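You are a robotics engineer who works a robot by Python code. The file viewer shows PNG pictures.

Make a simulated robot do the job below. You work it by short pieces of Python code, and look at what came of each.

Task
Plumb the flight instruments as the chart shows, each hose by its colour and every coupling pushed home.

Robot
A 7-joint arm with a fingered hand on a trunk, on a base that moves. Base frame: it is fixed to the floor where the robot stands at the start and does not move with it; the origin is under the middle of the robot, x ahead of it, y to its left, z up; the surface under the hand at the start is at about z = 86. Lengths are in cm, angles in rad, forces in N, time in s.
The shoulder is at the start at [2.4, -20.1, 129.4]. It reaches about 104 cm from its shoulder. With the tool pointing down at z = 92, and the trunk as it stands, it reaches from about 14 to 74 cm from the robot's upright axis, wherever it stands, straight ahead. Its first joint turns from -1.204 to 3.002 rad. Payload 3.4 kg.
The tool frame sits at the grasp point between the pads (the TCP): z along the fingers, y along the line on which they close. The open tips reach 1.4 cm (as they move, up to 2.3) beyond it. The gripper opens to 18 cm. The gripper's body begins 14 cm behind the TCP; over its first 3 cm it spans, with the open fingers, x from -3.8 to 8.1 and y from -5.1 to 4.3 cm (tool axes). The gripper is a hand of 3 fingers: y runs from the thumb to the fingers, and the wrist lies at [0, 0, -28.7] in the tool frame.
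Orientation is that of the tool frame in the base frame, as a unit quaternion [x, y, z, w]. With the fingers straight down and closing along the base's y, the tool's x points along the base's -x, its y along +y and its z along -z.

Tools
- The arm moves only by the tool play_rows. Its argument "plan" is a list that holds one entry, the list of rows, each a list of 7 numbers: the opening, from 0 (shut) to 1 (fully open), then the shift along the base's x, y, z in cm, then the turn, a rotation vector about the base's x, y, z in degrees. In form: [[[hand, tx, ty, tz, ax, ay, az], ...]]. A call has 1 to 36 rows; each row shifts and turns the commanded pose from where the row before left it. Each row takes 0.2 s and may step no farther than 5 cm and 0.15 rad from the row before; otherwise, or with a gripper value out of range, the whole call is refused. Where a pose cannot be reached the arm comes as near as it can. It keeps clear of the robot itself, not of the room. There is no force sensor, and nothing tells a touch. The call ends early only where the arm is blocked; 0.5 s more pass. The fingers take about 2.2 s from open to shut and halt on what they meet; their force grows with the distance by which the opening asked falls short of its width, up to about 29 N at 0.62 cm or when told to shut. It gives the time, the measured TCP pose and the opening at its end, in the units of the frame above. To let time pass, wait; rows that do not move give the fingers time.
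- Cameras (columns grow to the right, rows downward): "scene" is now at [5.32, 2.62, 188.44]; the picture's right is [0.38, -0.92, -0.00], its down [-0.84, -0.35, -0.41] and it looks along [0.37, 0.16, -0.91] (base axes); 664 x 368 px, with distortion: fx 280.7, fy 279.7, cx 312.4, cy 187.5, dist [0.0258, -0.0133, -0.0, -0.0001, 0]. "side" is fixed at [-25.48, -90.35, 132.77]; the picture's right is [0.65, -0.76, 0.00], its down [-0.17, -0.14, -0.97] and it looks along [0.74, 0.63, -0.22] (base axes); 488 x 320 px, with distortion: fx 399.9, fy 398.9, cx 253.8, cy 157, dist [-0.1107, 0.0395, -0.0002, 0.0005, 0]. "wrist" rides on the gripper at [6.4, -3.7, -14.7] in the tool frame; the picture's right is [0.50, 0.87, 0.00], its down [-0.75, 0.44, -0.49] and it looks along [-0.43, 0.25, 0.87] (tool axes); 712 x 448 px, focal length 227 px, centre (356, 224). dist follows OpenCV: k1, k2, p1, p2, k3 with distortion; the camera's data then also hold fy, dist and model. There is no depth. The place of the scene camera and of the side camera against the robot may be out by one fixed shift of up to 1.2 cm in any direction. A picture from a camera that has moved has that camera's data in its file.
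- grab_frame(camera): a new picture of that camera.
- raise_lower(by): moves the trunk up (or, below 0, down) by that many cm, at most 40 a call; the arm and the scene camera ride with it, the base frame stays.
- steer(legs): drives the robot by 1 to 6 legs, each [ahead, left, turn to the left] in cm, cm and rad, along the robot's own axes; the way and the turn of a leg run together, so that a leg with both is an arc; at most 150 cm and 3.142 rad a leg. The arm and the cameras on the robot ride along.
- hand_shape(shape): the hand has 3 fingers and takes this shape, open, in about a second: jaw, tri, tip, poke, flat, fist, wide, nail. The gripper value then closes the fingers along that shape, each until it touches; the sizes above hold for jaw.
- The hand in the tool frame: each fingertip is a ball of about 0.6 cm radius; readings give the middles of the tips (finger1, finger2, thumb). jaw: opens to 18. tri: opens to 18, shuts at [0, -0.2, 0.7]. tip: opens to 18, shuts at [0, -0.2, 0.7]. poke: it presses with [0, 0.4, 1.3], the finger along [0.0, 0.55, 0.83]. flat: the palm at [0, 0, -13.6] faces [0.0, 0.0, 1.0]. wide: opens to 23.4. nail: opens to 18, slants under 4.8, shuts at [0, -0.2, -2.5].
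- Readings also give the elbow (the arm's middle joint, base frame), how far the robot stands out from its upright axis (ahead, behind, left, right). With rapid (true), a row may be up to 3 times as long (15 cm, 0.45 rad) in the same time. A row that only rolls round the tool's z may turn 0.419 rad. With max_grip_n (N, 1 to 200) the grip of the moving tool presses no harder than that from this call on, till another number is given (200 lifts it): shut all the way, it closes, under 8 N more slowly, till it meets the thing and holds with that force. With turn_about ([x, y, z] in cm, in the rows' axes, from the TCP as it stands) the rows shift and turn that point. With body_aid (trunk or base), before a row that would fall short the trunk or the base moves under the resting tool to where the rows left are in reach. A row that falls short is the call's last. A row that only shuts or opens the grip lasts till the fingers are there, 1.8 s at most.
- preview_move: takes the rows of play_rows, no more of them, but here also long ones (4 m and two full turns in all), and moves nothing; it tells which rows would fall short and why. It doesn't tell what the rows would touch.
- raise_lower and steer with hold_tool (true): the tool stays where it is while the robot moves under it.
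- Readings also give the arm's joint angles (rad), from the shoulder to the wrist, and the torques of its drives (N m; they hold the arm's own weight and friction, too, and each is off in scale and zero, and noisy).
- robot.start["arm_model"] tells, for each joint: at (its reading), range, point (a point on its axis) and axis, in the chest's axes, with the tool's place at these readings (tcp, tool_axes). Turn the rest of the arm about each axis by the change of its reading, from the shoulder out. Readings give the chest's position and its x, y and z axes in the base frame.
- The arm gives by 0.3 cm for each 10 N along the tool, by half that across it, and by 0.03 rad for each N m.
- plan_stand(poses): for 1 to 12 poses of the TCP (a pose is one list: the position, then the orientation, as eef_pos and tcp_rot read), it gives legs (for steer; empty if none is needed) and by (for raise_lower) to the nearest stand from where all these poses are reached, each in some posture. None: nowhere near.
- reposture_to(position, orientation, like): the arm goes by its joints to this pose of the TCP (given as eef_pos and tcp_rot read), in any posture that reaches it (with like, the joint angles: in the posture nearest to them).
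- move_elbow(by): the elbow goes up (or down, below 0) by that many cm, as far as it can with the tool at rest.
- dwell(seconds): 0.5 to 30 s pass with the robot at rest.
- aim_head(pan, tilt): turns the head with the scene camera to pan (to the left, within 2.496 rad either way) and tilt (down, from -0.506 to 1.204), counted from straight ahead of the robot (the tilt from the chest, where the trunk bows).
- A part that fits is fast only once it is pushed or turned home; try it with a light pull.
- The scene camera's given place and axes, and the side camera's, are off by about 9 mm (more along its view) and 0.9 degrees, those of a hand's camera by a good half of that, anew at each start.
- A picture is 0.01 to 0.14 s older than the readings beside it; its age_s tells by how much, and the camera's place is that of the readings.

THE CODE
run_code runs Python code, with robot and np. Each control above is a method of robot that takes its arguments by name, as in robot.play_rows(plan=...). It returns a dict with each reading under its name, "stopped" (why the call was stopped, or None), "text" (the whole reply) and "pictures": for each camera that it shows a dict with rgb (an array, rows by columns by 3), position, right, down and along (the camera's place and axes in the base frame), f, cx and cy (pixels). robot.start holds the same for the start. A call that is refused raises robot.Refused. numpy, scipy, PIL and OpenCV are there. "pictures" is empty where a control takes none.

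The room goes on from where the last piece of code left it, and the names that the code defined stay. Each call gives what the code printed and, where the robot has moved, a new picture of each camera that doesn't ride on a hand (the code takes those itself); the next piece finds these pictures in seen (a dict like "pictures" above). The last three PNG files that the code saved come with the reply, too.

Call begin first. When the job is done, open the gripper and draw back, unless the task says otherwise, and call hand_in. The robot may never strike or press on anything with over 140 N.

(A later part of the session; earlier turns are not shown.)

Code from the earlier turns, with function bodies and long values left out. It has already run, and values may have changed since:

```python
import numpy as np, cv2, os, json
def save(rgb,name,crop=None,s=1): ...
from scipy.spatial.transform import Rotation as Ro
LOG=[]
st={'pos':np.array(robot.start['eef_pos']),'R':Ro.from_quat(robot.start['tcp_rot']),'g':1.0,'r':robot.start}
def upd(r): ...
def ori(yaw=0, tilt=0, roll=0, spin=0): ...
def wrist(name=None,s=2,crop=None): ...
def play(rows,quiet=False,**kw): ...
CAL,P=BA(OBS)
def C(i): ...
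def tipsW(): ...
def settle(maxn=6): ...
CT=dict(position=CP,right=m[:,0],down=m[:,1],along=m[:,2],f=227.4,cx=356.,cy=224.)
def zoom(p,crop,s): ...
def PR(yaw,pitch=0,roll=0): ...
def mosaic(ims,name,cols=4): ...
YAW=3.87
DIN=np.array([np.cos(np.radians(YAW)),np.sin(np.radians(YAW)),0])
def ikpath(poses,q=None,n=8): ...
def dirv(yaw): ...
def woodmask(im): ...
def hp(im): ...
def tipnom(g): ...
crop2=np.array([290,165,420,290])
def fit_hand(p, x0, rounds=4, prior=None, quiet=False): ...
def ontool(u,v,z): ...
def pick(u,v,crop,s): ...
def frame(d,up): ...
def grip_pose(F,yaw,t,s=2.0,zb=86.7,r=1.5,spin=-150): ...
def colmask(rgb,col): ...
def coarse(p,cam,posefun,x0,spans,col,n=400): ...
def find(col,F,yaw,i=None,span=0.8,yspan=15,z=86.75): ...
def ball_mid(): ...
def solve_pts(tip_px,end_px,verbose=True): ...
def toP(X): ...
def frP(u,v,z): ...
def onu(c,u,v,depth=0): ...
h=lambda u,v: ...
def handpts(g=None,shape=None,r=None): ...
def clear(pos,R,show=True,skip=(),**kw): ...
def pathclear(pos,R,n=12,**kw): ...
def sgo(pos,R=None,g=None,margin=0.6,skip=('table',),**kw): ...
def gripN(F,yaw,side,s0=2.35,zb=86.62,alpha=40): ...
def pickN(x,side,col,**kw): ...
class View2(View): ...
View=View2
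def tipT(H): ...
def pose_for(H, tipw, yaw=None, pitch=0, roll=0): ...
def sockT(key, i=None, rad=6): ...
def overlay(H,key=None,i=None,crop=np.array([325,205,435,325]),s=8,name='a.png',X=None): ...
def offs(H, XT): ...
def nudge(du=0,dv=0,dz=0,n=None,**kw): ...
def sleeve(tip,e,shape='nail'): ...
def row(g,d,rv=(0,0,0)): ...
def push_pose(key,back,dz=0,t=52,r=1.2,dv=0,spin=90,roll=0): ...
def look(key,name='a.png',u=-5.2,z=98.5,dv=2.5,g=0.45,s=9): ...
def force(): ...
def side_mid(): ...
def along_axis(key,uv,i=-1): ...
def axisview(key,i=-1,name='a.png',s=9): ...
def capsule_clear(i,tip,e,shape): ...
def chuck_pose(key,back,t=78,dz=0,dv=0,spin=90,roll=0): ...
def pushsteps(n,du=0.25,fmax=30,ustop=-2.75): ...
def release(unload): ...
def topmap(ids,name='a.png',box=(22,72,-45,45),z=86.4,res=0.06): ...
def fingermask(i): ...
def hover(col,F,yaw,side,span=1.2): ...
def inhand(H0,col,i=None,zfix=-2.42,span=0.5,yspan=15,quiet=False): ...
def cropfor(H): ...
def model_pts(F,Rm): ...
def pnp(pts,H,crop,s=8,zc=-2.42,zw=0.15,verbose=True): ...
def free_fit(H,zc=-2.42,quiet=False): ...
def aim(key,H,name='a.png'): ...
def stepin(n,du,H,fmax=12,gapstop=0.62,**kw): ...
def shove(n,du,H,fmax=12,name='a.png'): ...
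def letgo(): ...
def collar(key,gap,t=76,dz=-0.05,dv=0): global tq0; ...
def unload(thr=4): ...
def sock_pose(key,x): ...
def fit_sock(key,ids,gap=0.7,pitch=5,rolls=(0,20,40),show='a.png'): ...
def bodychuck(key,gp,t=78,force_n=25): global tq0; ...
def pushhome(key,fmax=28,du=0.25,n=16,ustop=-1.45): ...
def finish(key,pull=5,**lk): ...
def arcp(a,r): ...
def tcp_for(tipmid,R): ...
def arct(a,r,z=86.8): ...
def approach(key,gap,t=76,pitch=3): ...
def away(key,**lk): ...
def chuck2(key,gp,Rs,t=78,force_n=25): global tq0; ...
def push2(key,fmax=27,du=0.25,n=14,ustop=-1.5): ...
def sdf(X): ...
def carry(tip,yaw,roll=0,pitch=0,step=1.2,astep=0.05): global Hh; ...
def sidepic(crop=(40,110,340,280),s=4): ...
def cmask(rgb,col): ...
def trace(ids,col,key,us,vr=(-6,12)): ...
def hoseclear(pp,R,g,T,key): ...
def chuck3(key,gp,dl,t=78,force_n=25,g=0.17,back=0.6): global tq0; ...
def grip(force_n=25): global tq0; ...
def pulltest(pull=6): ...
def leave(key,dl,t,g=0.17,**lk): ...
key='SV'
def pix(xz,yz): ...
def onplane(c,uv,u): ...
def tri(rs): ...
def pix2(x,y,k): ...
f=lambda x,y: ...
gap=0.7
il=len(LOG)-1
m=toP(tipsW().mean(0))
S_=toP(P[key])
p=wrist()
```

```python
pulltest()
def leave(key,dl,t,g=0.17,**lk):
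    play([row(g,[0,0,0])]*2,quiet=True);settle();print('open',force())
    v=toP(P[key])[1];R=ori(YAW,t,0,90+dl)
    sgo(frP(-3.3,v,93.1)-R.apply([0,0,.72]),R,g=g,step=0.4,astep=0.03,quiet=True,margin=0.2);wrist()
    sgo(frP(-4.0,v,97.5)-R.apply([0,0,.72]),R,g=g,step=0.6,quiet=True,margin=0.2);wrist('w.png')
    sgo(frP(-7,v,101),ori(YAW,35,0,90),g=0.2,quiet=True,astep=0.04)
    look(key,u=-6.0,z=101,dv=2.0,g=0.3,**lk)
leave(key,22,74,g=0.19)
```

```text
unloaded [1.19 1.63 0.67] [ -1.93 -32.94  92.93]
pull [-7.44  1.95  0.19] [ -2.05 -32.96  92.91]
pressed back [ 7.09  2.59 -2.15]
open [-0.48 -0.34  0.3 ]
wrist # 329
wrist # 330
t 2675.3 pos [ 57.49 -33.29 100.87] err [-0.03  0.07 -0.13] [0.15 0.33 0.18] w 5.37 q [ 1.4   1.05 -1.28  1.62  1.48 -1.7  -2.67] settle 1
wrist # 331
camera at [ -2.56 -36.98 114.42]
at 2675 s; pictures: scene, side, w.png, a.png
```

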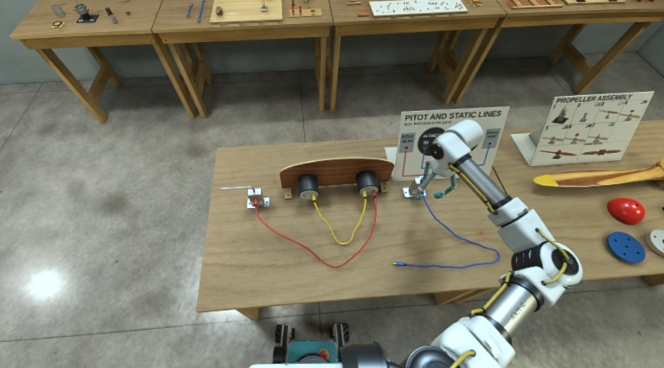

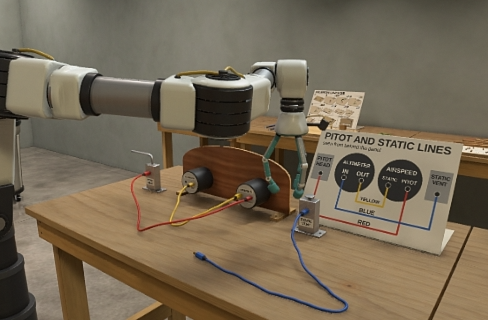

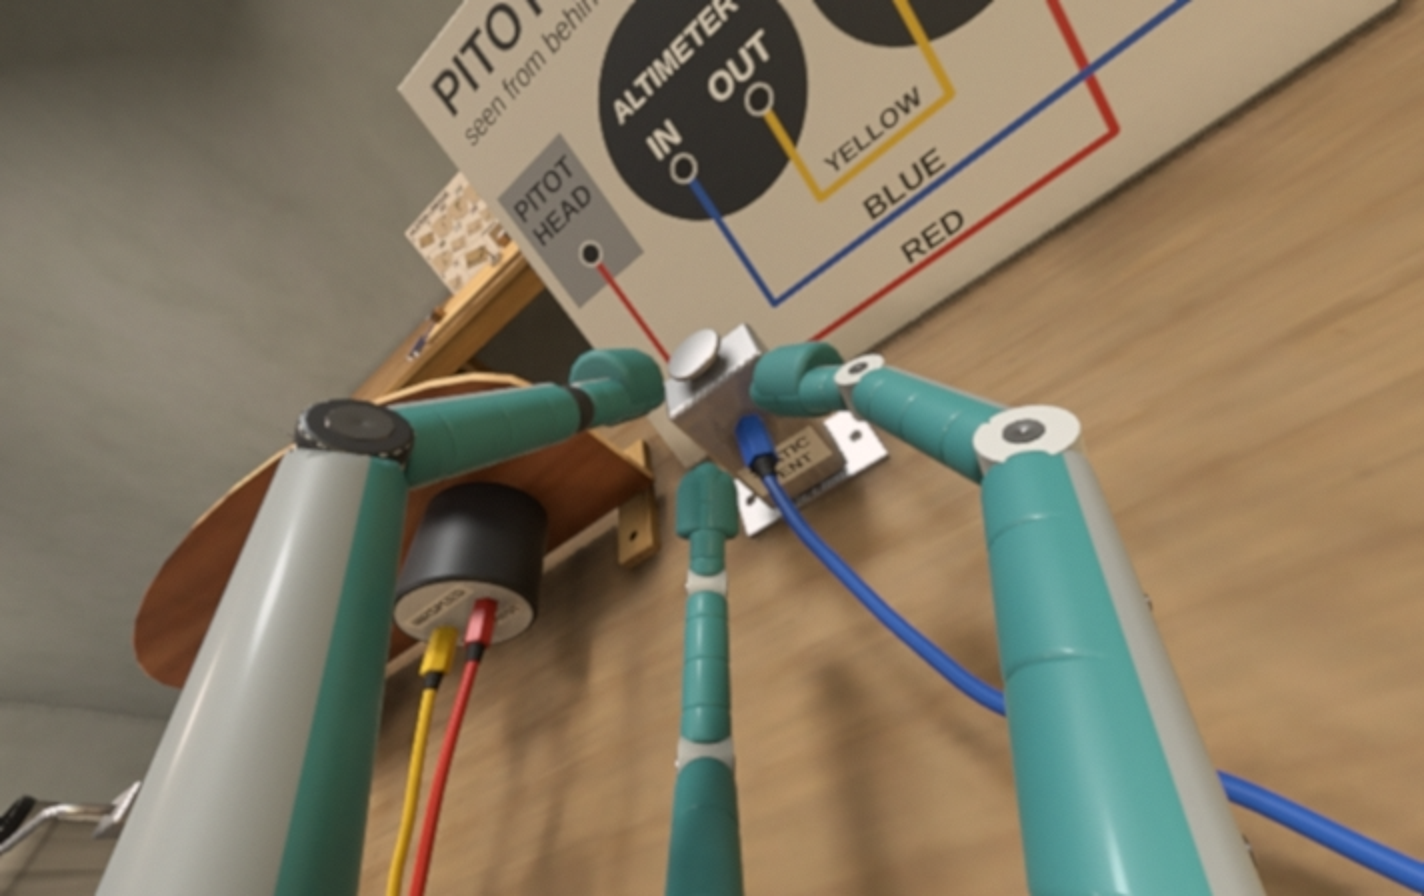

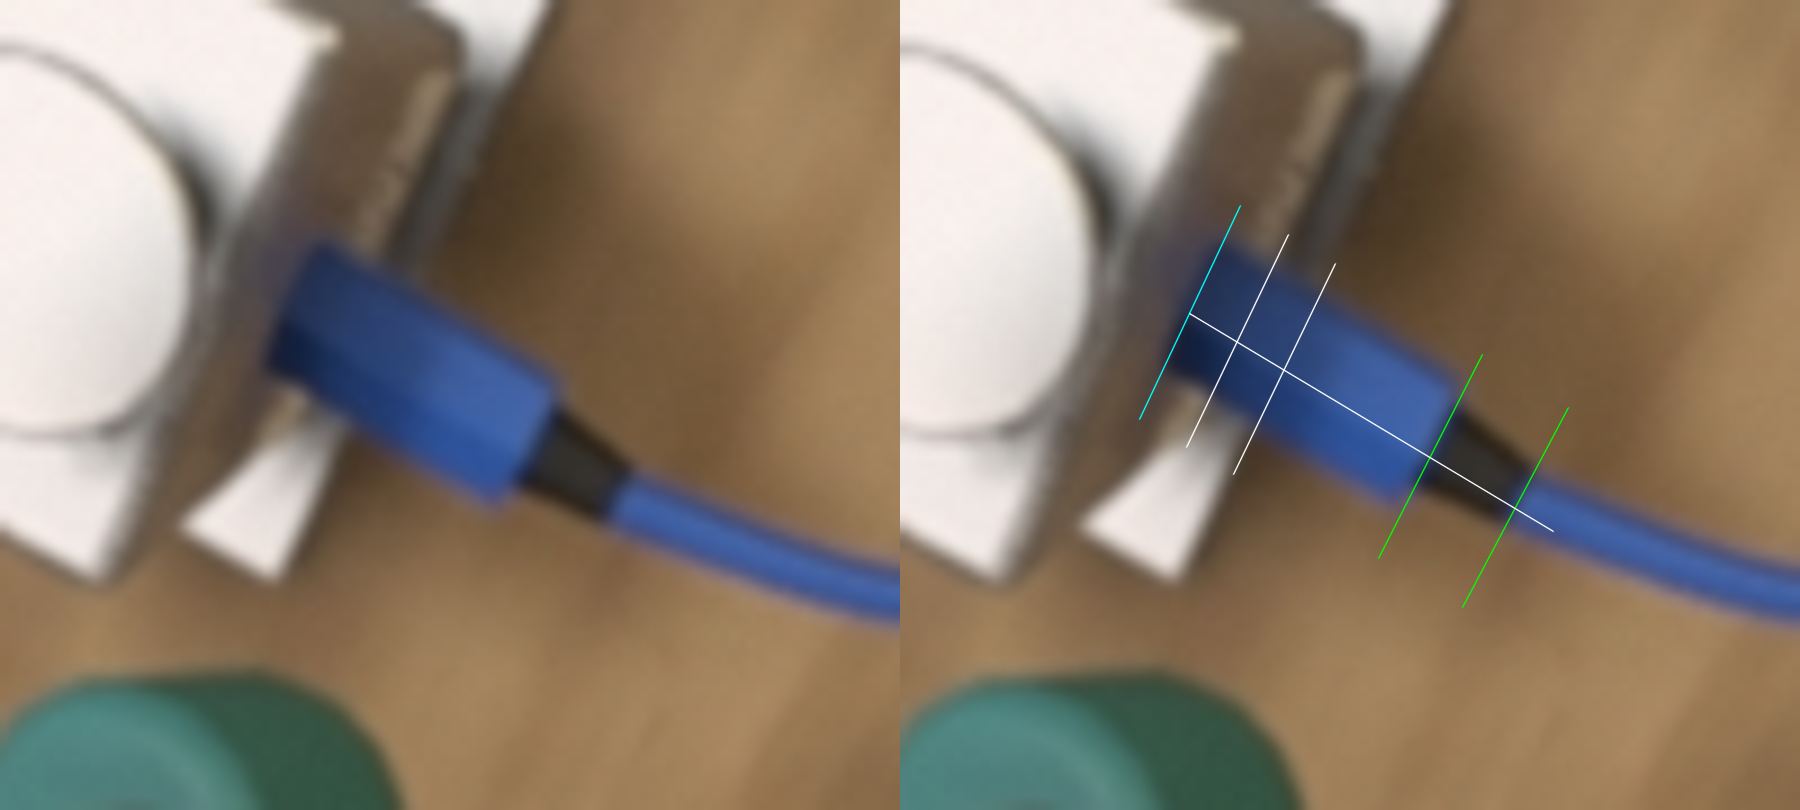

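```python
SEATED=['PH','AS','AO','AP','SV'];key='AI'
sgo([44,-25,99],ori(YAW,0,0,40),g=0.2,astep=0.1);wrist('w.png')
topmap([len(LOG)-1],box=(22,66,-50,0),res=0.05)
upd(robot.hand_shape(shape='nail'));play([row(0.18,[0,0,0])]*2,max_grip_n=20,quiet=True);settle()
```

```text
t 2680.1 pos [ 44.02 -25.19  99.03] err [ 0.02 -0.19  0.03] [-0.32  0.49  0.03] w 3.65 q [ 1.29  1.26 -1.28  2.2   1.51 -1.64 -1.42] settle 2
wrist # 332
at 2685 s; pictures: scene, side, w.png, a.png
```

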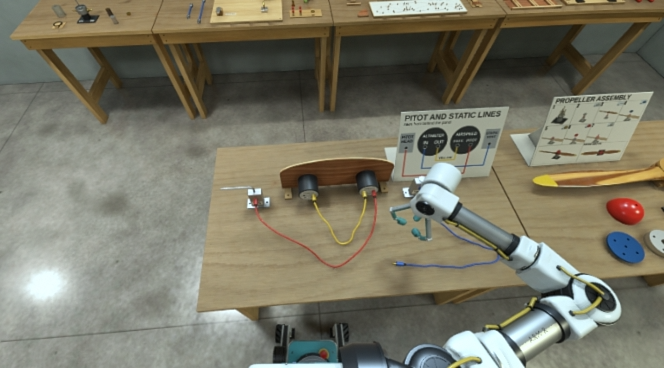

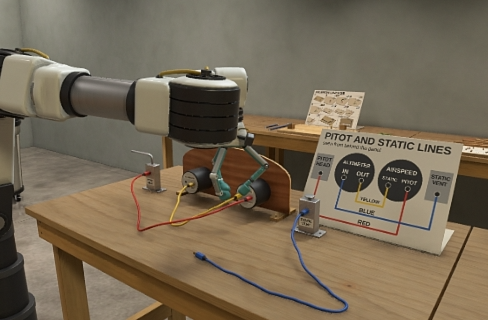

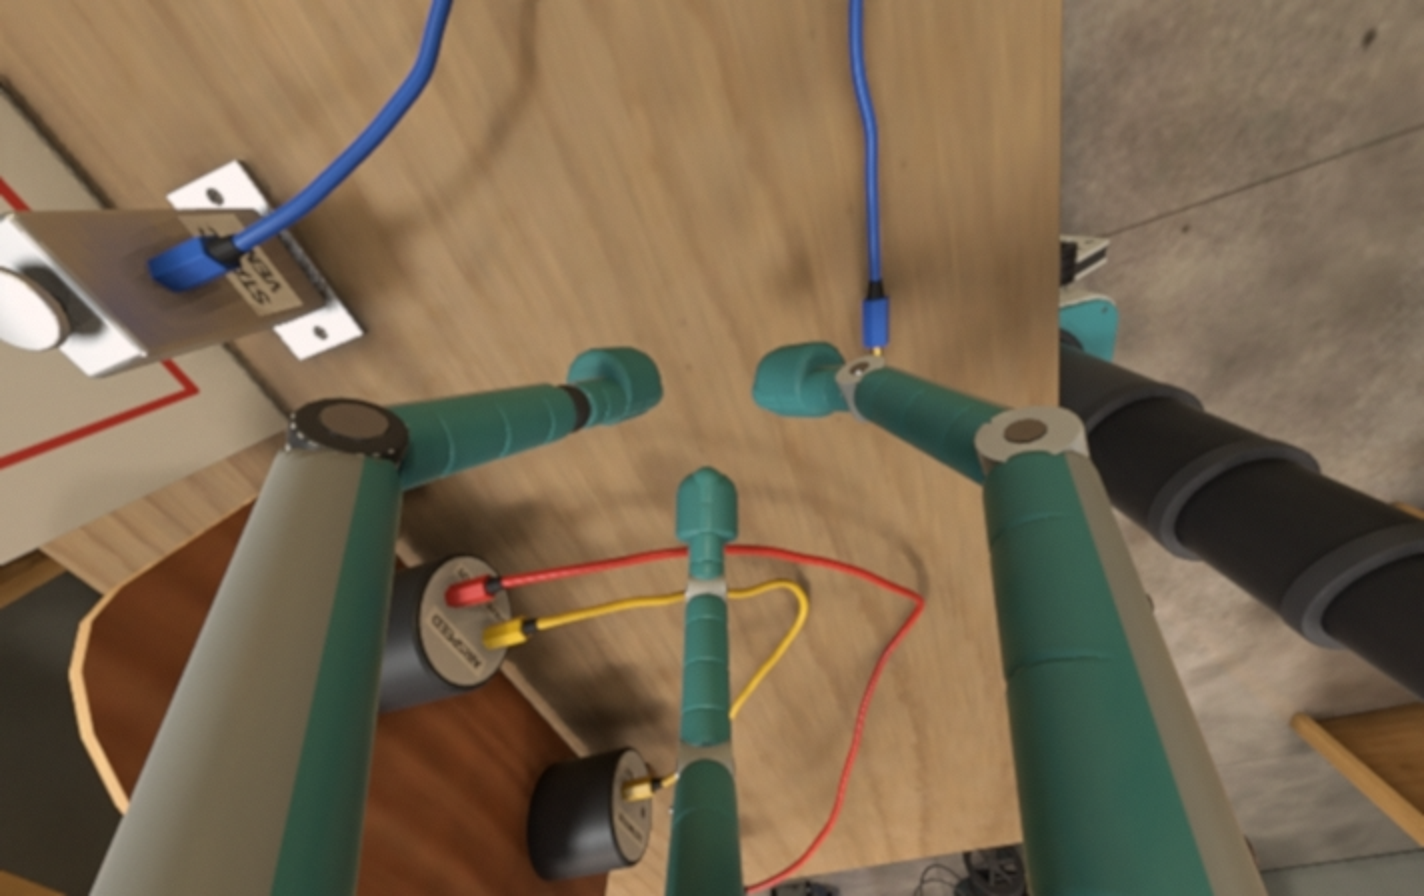

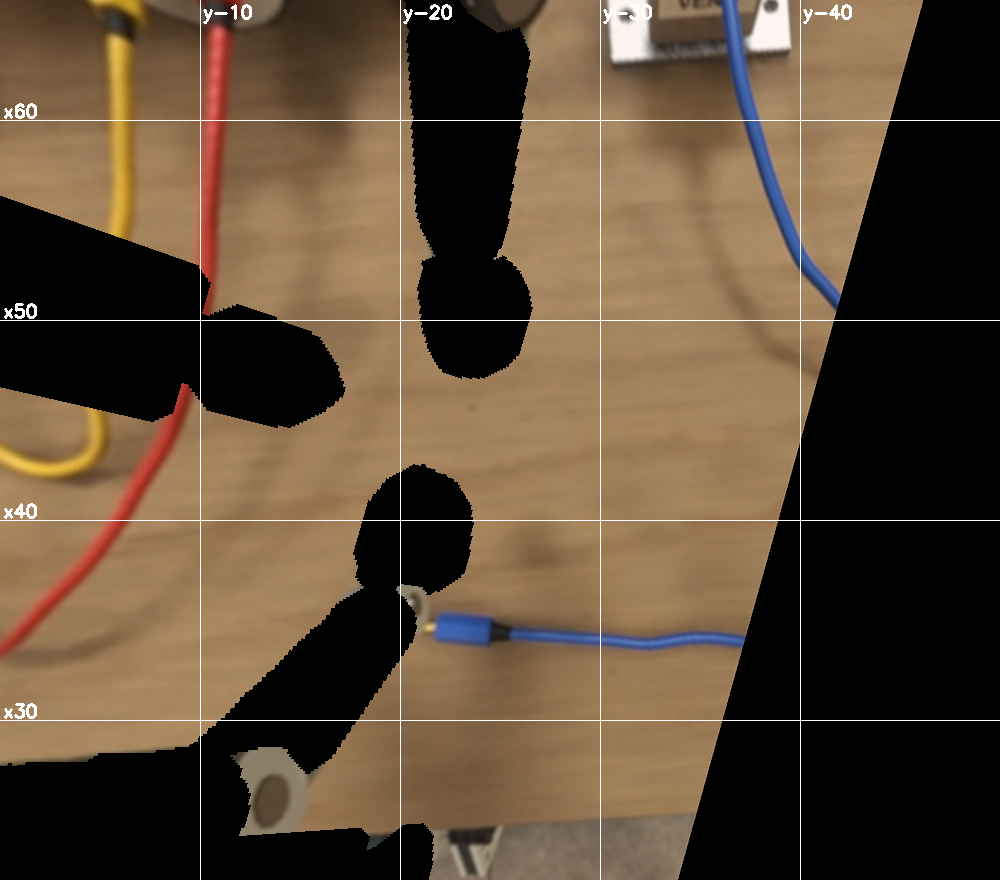

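```python
x,im=find('b',[34.6,-22.0],86);print(x)
gp,gR=gripN(x[:3],x[3],+1,s0=2.2)
Hp=(gR.inv().apply(x[:3]-gp),gR.inv().as_matrix()@PR(x[3]))
ikpath([('over',gp+[3,0,6],gR),('pick',gp,gR),('lift',gp+[0,0,3],gR),('m1',*pose_for(Hp,[38,-12,95],yaw=80)),('m2',*pose_for(Hp,[42,8,95],yaw=60)),('pre',*pose_for(Hp,P[key]-6*DIN,roll=-25)),('ins',*pose_for(Hp,P[key]+0.9*DIN,roll=-25))])
for roll in (-20,-28,-35):
    pp,RR=pose_for(Hp,P[key]+0.9*DIN,roll=roll);print(roll,end=' ');clear(pp,RR,g=0.03)
sgo(gp+[3,0,6],gR,g=0.18,astep=0.12,quiet=True)
x=hover('b',x[:2],x[3],+1);print(x,st['r']['elbow']);save(LOG[-1]['rgb'],'w.png',s=2)
```

```text
[ 34.68 -22.15  86.75  85.6    0.04   7.47] rms 8.387864645834748
[ 34.68 -22.15  86.75  85.6    0.04   7.47]
over [ 1.12  1.37 -1.42  2.36  1.29 -1.43 -2.24] err 0.0 elbow [ 10.13 -48.55 124.77] wrist [ 37.26 -24.33 118.87]
pick [ 1.    1.39 -1.51  2.37  1.12 -1.3  -2.2 ] err 0.0 elbow [  8.89 -48.7  123.69] wrist [ 34.26 -24.33 112.87]
lift [ 1.05  1.42 -1.47  2.41  1.19 -1.35 -2.21] err 0.0 elbow [  8.35 -48.96 124.71] wrist [ 34.26 -24.33 115.87]
m1 [ 1.17  1.19 -1.4   2.44  1.3  -1.55 -1.9 ] err 0.0 elbow [ 16.33 -46.   122.62] wrist [ 37.12 -15.61 121.11]
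m2 [ 1.2   0.61 -1.43  2.26  1.28 -1.71 -1.18] err 0.0 elbow [ 31.61 -30.76 117.14] wrist [ 39.94   4.91 121.11]
pre [ 1.31  0.1  -1.6   1.59  1.23 -1.96 -0.33] err 0.0 elbow [ 37.57 -12.22 118.66] wrist [ 50.05  22.38 116.63]
ins [ 1.35  0.   -1.62  1.28  1.21 -1.87 -0.54] err 0.0 elbow [ 37.86  -8.47 120.14] wrist [ 56.93  22.84 116.63]
-20 clear [(0.18, 'alt', 'f20'), (1.57, 'plugAO', 'th0'), (2.91, 'panel', 'f22'), (5.96, 'table', 'f20')]
-28 clear [(0.2, 'alt', 'f20'), (1.76, 'plugAO', 'th0'), (2.91, 'panel', 'f22'), (5.86, 'table', 'f20')]
-35 clear [(0.21, 'alt', 'f20'), (1.87, 'plugAO', 'th0'), (2.91, 'panel', 'f22'), (5.79, 'table', 'f20')]
t 2693.6 pos [ 34.21 -24.54  86.32] err [-0.04 -0.07 -0.02] [ 0.49 -0.14  0.4 ] w 3.23 q [ 1.    1.42 -1.44  2.4   1.17 -1.33 -2.22] settle 2
wrist # 333
[ 34.78 -22.06  86.73  84.08  -0.47   1.82] rms 10.575963412580355
[ 34.78 -22.06  86.73  84.08  -0.47   1.82] [7.98, -48.43, 124.92]
at 2694 s; pictures: scene, side, b.png, w.png
```

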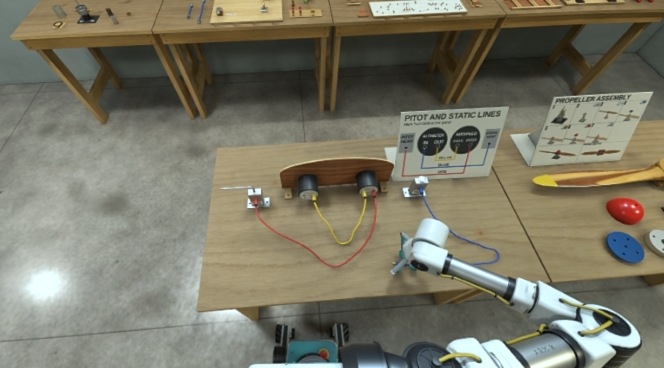

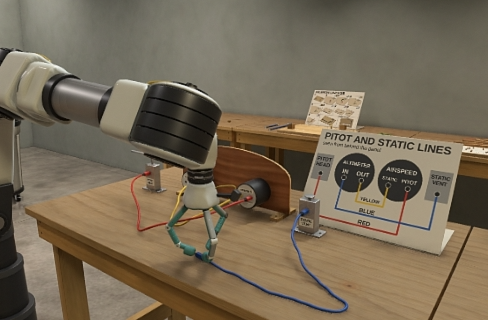

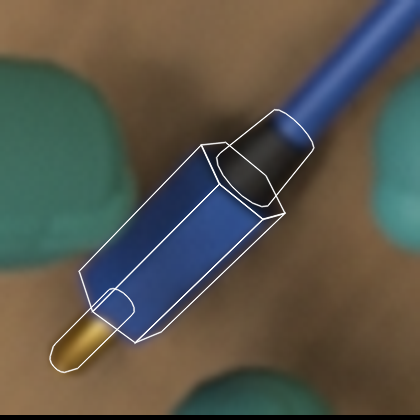

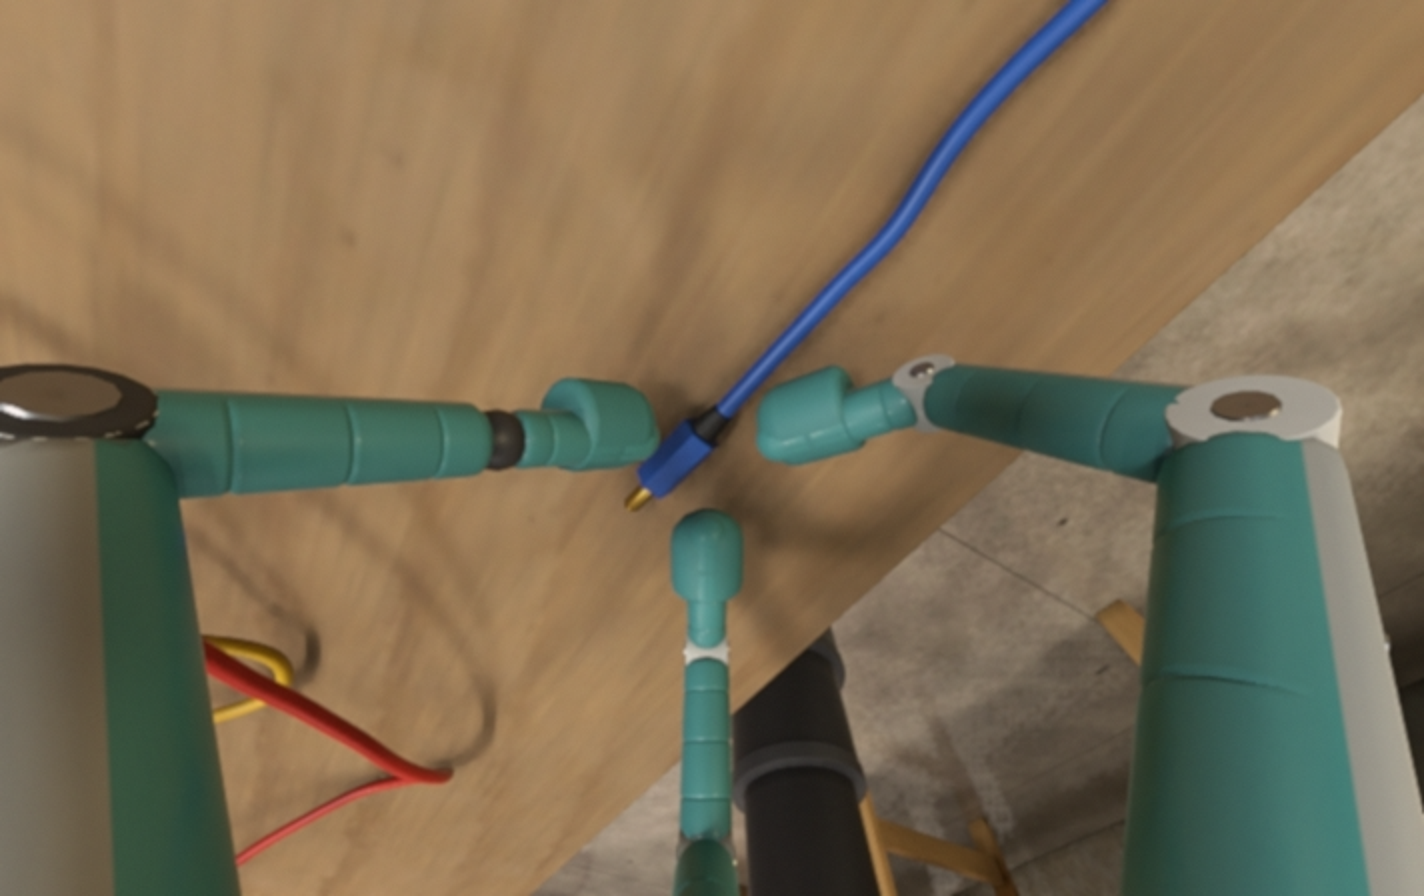

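```python
H0=pickN(x,+1,'b',s0=2.22);Hh,im=inhand(H0,'b');save(im,'b.png')
```

```text
down w 3.25 tips [ 1.98  1.1  -2.47 -2.01  1.07 -2.56 -0.03 -2.31 -2.52] z [86.59 86.66 86.66] pos [ 34.37 -24.22  84.12] tq [ 7.41  6.59  7.51  2.32 -0.94  0.2  -0.01]
wrist # 334
shut w 1.69 tips [ 0.91  0.76 -2.61 -0.96  0.76 -2.65  0.06 -1.48 -2.58] z [86.69 86.72 86.67] pos [ 34.42 -24.2   84.08] tq [ 8.05  7.2   7.2   2.6  -0.38 -0.33 -0.1 ]
wrist # 335
lift w 1.68 tips [ 0.91  0.76 -2.61 -0.96  0.76 -2.65  0.06 -1.48 -2.58] z [89.46 89.49 89.43] pos [ 34.31 -24.21  86.85] tq [ 8.47  6.8   8.7   2.72 -0.8  -0.1   0.03]
wrist # 336
F [-2.64 -0.59 -2.42] d [-0.99 -0.12  0.  ] roll 16.4 tip [-4.13 -0.77 -2.42] tips in plug frame [-3.69  0.93 -0.08 -1.83  1.16 -0.1  -2.58 -1.11  0.49]
at 2716 s; pictures: scene, side, a.png, b.png
```

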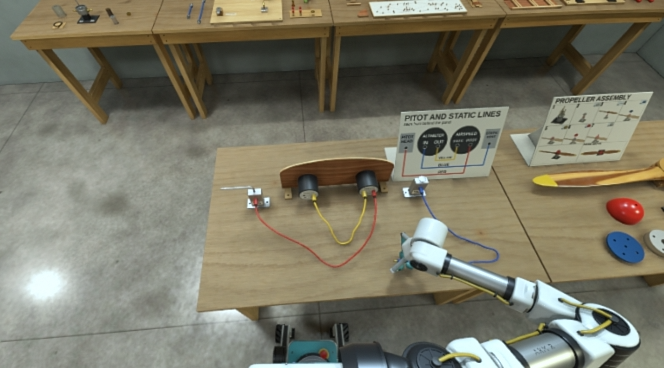

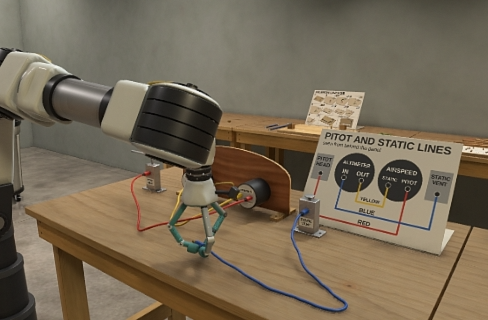

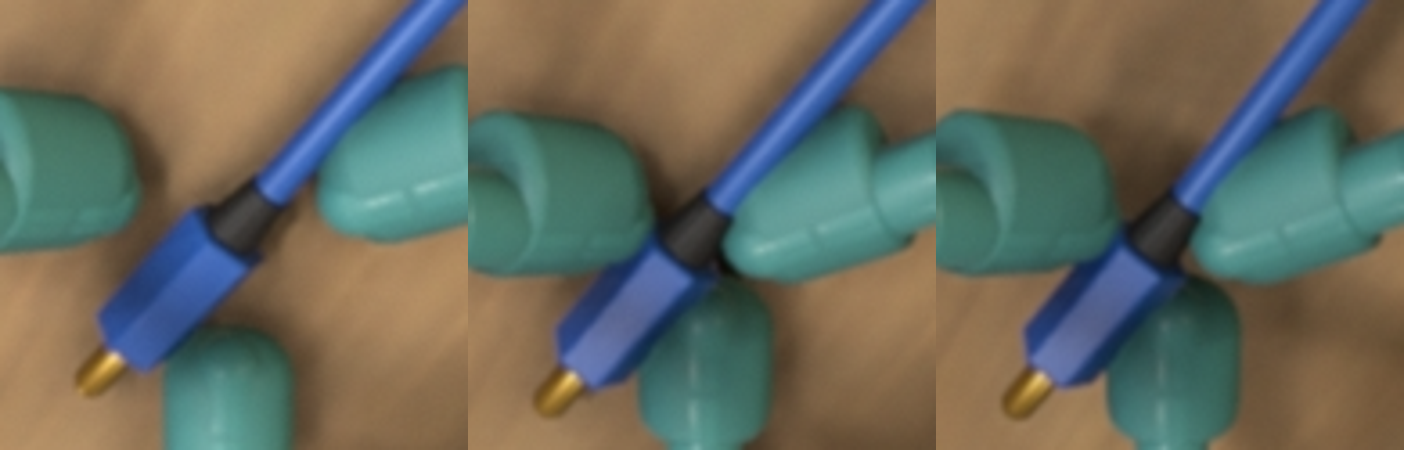

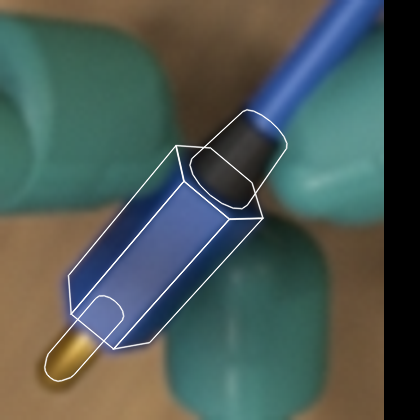

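```python
def putdown(col,tip,yaw,zt=86.9,g2=0.22):
    ia=len(LOG)
    carry(list(tip[:2])+[88.3],yaw,step=0.8)
    dz=tipsW()[:,2].mean()-zt
    sgo(st['pos']-[0,0,dz],step=0.4,quiet=True);wrist();print(tipsW()[:,2])
    play([row(0.1,[0,0,0])]*3+[row(0.18,[0,0,0])]*3+[row(g2,[0,0,0])]*3,quiet=True);upd(robot.dwell(seconds=1.5));wrist()
    sgo(st['pos']+[0,0,2.5],step=0.6,quiet=True);wrist('w.png')
    save(np.hstack([zoom(LOG[i],crop2,3.2) for i in range(ia,len(LOG))]),'a.png')
    x,im=find(col,np.array(tip[:2])-1.5*dirv(yaw)[:2],yaw,span=2,yspan=25);mosaic(im,'b.png',1);return x
x=putdown('b',[36.5,-16],82)
play([row(0.18,[0,0,0])]*2,max_grip_n=20,quiet=True)
x=hover('b',x[:2],x[3],+1);H0=pickN(x,+1,'b',s0=1.95);Hh,im=inhand(H0,'b');save(im,'b.png')
```

```text
wrist # 337
w 1.68 [ 0.91  0.76 -2.61 -0.96  0.76 -2.65  0.06 -1.48 -2.58] elbow [11.74, -46.95, 122.72] q [ 1.02  1.29 -1.46  2.4   1.14 -1.4  -1.99]
wrist # 338
[86.89 86.95 86.87]
wrist # 339
wrist # 340
[ 36.14 -17.7   86.75  84.63  -0.01   2.26] rms 11.232458812720093
t 2735.5 pos [ 35.89 -20.04  86.42] err [ 0.22 -0.02  0.08] [ 0.1  -0.56 -0.01] w 3.28 q [ 1.02  1.3  -1.45  2.41  1.13 -1.4  -2.09] settle 2
wrist # 341
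[ 36.16 -17.78  86.76  84.65   0.22   2.62] rms 11.154901918754163
down w 3.24 tips [ 1.88  1.06 -2.55 -1.96  1.06 -2.45  0.01 -2.24 -2.48] z [86.88 86.76 86.83] pos [ 35.86 -19.65  84.33] tq [ 8.94  5.76  7.43  3.52 -0.68  0.   -0.02]
wrist # 342
shut w 1.79 tips [ 1.16  0.68 -2.56 -1.13  0.64 -2.64 -0.06 -1.48 -2.63] z [86.6  86.67 86.68] pos [ 35.83 -19.63  84.04] tq [10.39  6.09  8.03  3.26 -0.71 -0.12 -0.06]
wrist # 343
lift w 1.63 tips [ 1.    0.66 -2.55 -0.97  0.72 -2.59 -0.03 -1.53 -2.48] z [89.59 89.62 89.52] pos [ 35.68 -19.65  87.04] tq [10.43  5.53  8.95  3.23 -0.78 -0.23 -0.08]
wrist # 344
F [-1.98 -0.56 -2.42] d [-0.99 -0.11  0.  ] roll 17.3 tip [-3.47 -0.73 -2.42] tips in plug frame [-3.1   0.88 -0.14 -1.15  1.16 -0.18 -1.83 -1.11  0.41]
at 2754 s; pictures: scene, side, w.png, a.png, b.png
```

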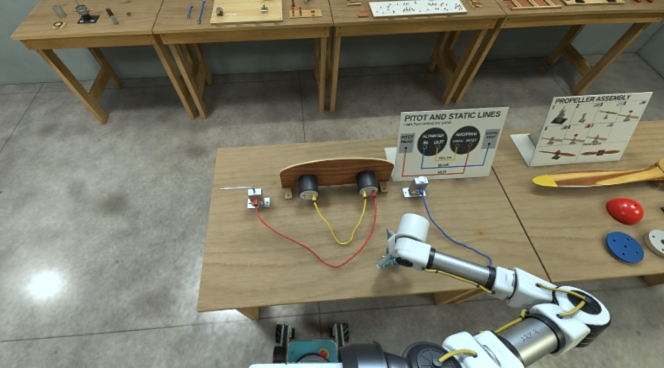

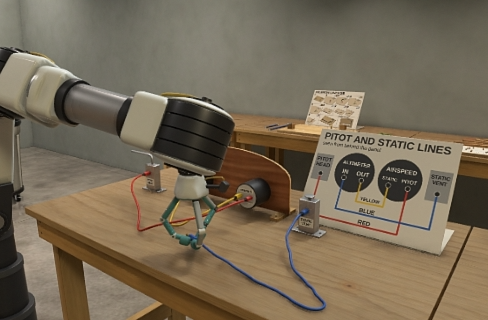

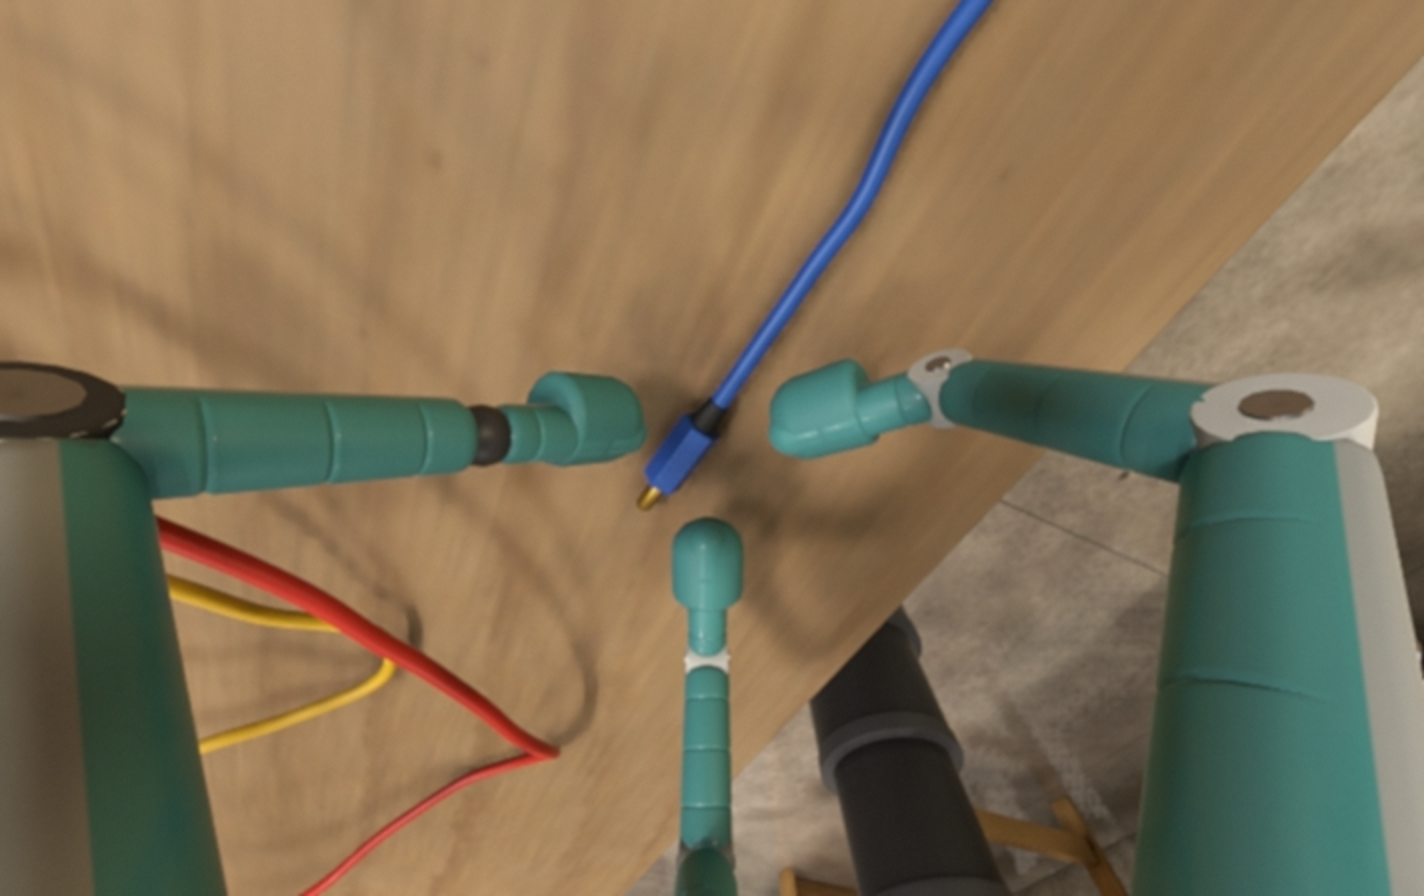

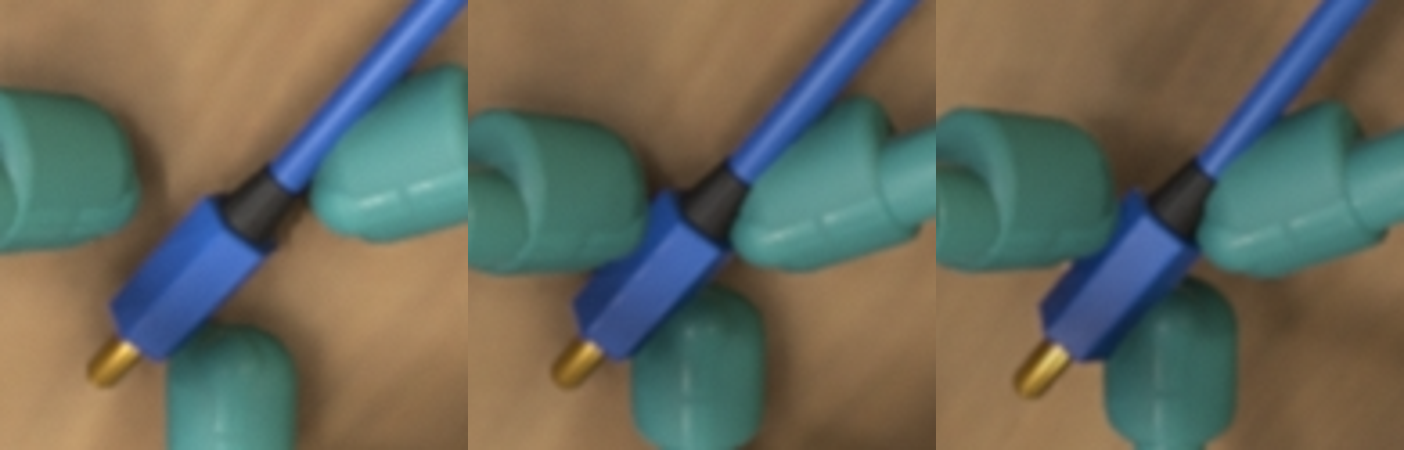

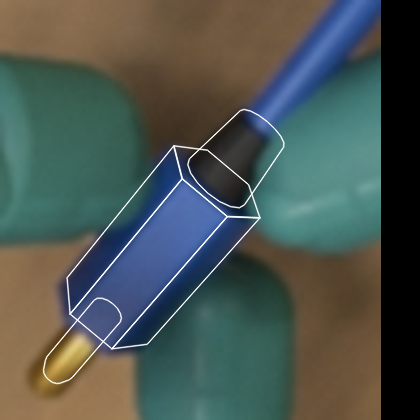

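```python
ia=len(LOG)
carry([37.5,-12,93],84,pitch=8,step=0.9);carry([39,4,93.5],78,pitch=8,step=1.0);carry([46,15,93],58,pitch=5,step=1.0)
save(np.hstack([zoom(LOG[i],crop2,3.6) for i in range(ia,len(LOG))]),'a.png');save(LOG[-1]['rgb'],'w.png',s=2);sidepic((40,110,440,320),3.2)
```

```text
wrist # 345
w 1.64 [ 1.    0.66 -2.55 -0.97  0.72 -2.59 -0.03 -1.53 -2.48] elbow [12.93, -46.76, 123.44] q [ 1.08  1.28 -1.4   2.43  1.28 -1.35 -2.  ]
wrist # 346
w 1.59 [ 1.04  0.74 -2.6  -0.97  0.79 -2.55 -0.03 -1.53 -2.48] elbow [25.35, -37.49, 117.51] q [ 1.13  0.85 -1.44  2.41  1.19 -1.51 -1.52]
wrist # 347
w 1.6 [ 1.12  0.75 -2.44 -0.89  0.73 -2.61 -0.03 -1.53 -2.48] elbow [33.49, -25.13, 115.39] q [ 1.17  0.46 -1.45  2.1   1.16 -1.64 -1.1 ]
at 2777 s; pictures: scene, side, a.png, w.png, s.png
```

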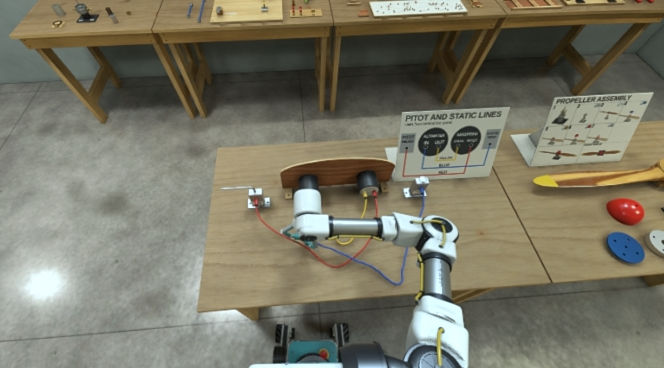

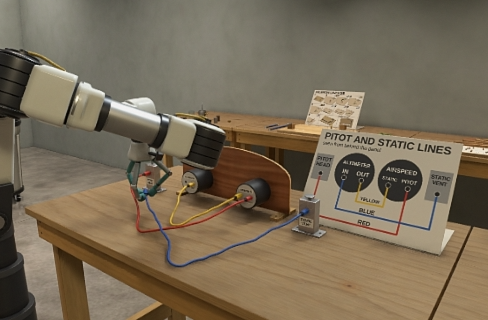

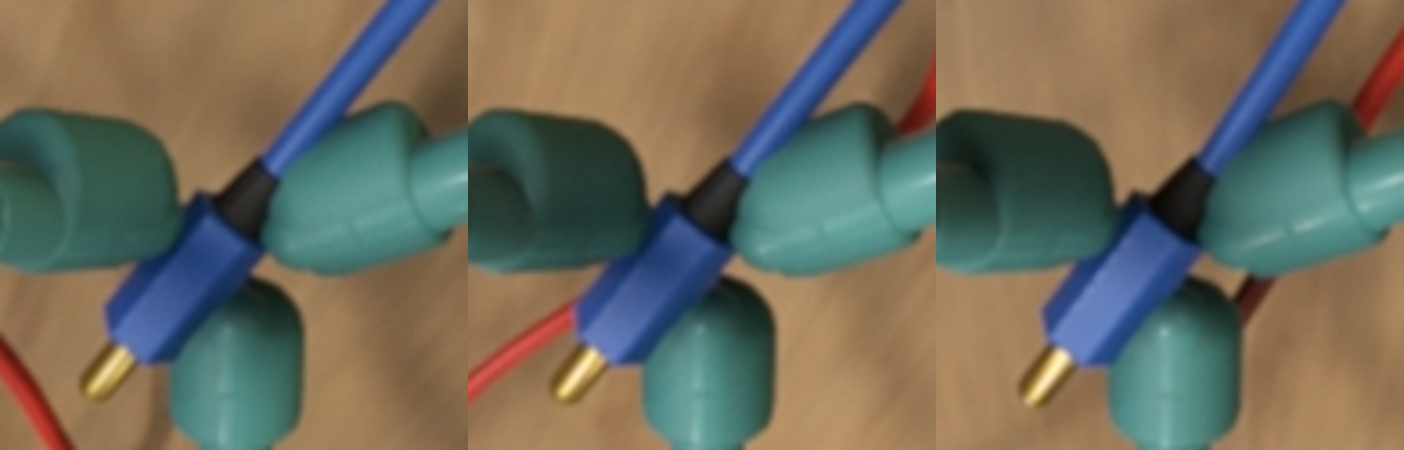

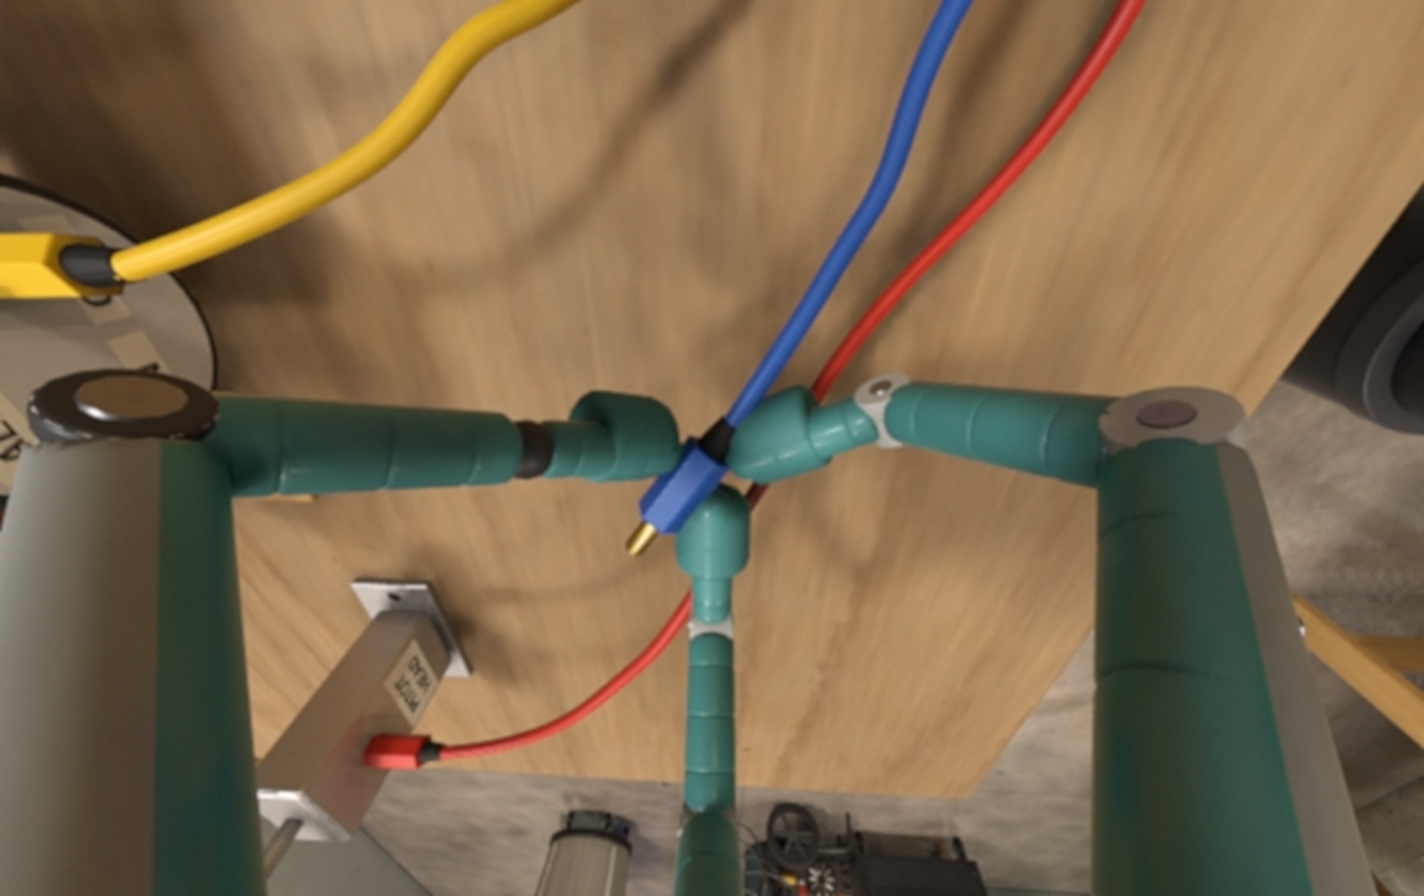

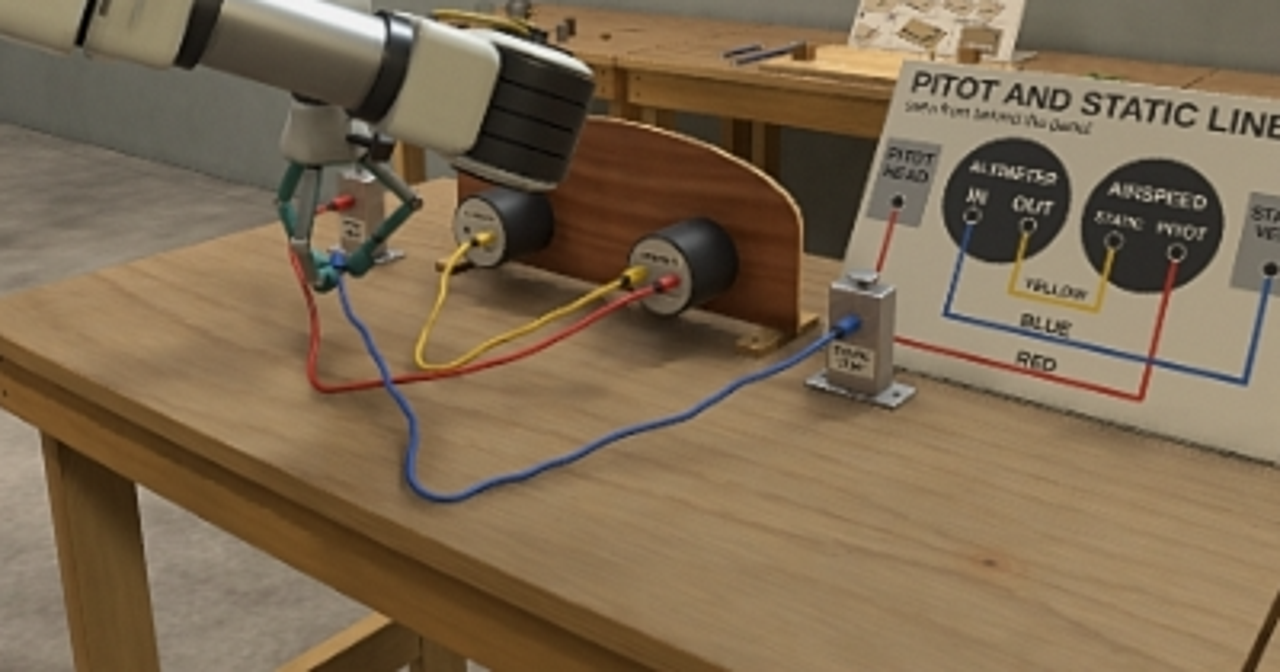

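```python
carry([52,14,93],30,pitch=3,roll=-8,step=0.9)
upd(robot.move_elbow(by=8));settle()
carry(P[key]-6*DIN,YAW,pitch=0,roll=-20,step=0.8,astep=0.04)
def multifit(H,zc=-2.42,pitches=(0,7,14,21),rolls=(-15,0,15)):
    res=[];c=H[0]-1.9*H[1][:,0]
    for pt in pitches:
        for rl in rolls:
            Rm=H[1]@Ro.from_euler('YX',[-pt,rl],degrees=True).as_matrix();F=c+1.9*Rm[:,0]
            pr=lambda F,Rm:np.tile([((F-1.9*Rm[:,0])[2]-zc)/0.05],30)
            Hn=fit_hand(LOG[-1],(F,Rm),prior=pr,quiet=True,rounds=5)[0]
            r=View(LOG[-1],CT,*Hn).res(*Hn);res.append((np.mean(np.sqrt(1+(r/2.5)**2)),Hn))
    res.sort(key=lambda a:a[0])
    for e,Hn in res[:6]: print(round(e,4),'pitch',np.degrees(-Hn[1][2,0]).round(1),'F',Hn[0],'tip',tipT(Hn),'up',Hn[1][:,2])
    return res[0][1]
H1=multifit(Hh); overlay(H1,key,crop=cropfor(H1),name='a.png'); save(LOG[-1]['rgb'],'w.png',s=2)
```

```text
wrist # 348
w 1.58 [ 1.    0.7  -2.57 -1.03  0.68 -2.59 -0.03 -1.53 -2.48] elbow [34.98, -20.13, 115.38] q [ 1.19  0.33 -1.45  1.93  1.09 -1.77 -0.67]
wrist # 349
w 1.67 [ 1.11  0.65 -2.58 -0.94  0.72 -2.7  -0.03 -1.53 -2.48] elbow [38.58, -14.18, 123.34] q [ 1.44  0.16 -1.71  1.67  1.36 -1.77 -0.23]
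1.1735 pitch 7.5 F [-2.08 -0.54 -2.64] tip [-3.56 -0.67 -2.83] up [ 0.15 -0.32 -0.93]
1.1736 pitch 7.3 F [-2.07 -0.55 -2.65] tip [-3.55 -0.68 -2.84] up [ 0.15 -0.32 -0.93]
1.1738 pitch 7.5 F [-2.08 -0.54 -2.63] tip [-3.56 -0.68 -2.83] up [ 0.15 -0.32 -0.93]
1.1745 pitch 7.4 F [-2.1  -0.54 -2.61] tip [-3.58 -0.67 -2.8 ] up [ 0.15 -0.32 -0.94]
1.1745 pitch 7.7 F [-2.07 -0.54 -2.66] tip [-3.55 -0.68 -2.86] up [ 0.16 -0.33 -0.93]
1.1745 pitch 7.5 F [-2.1  -0.54 -2.61] tip [-3.58 -0.67 -2.81] up [ 0.15 -0.32 -0.93]
at 2791 s; pictures: scene, side, a.png, w.png
```

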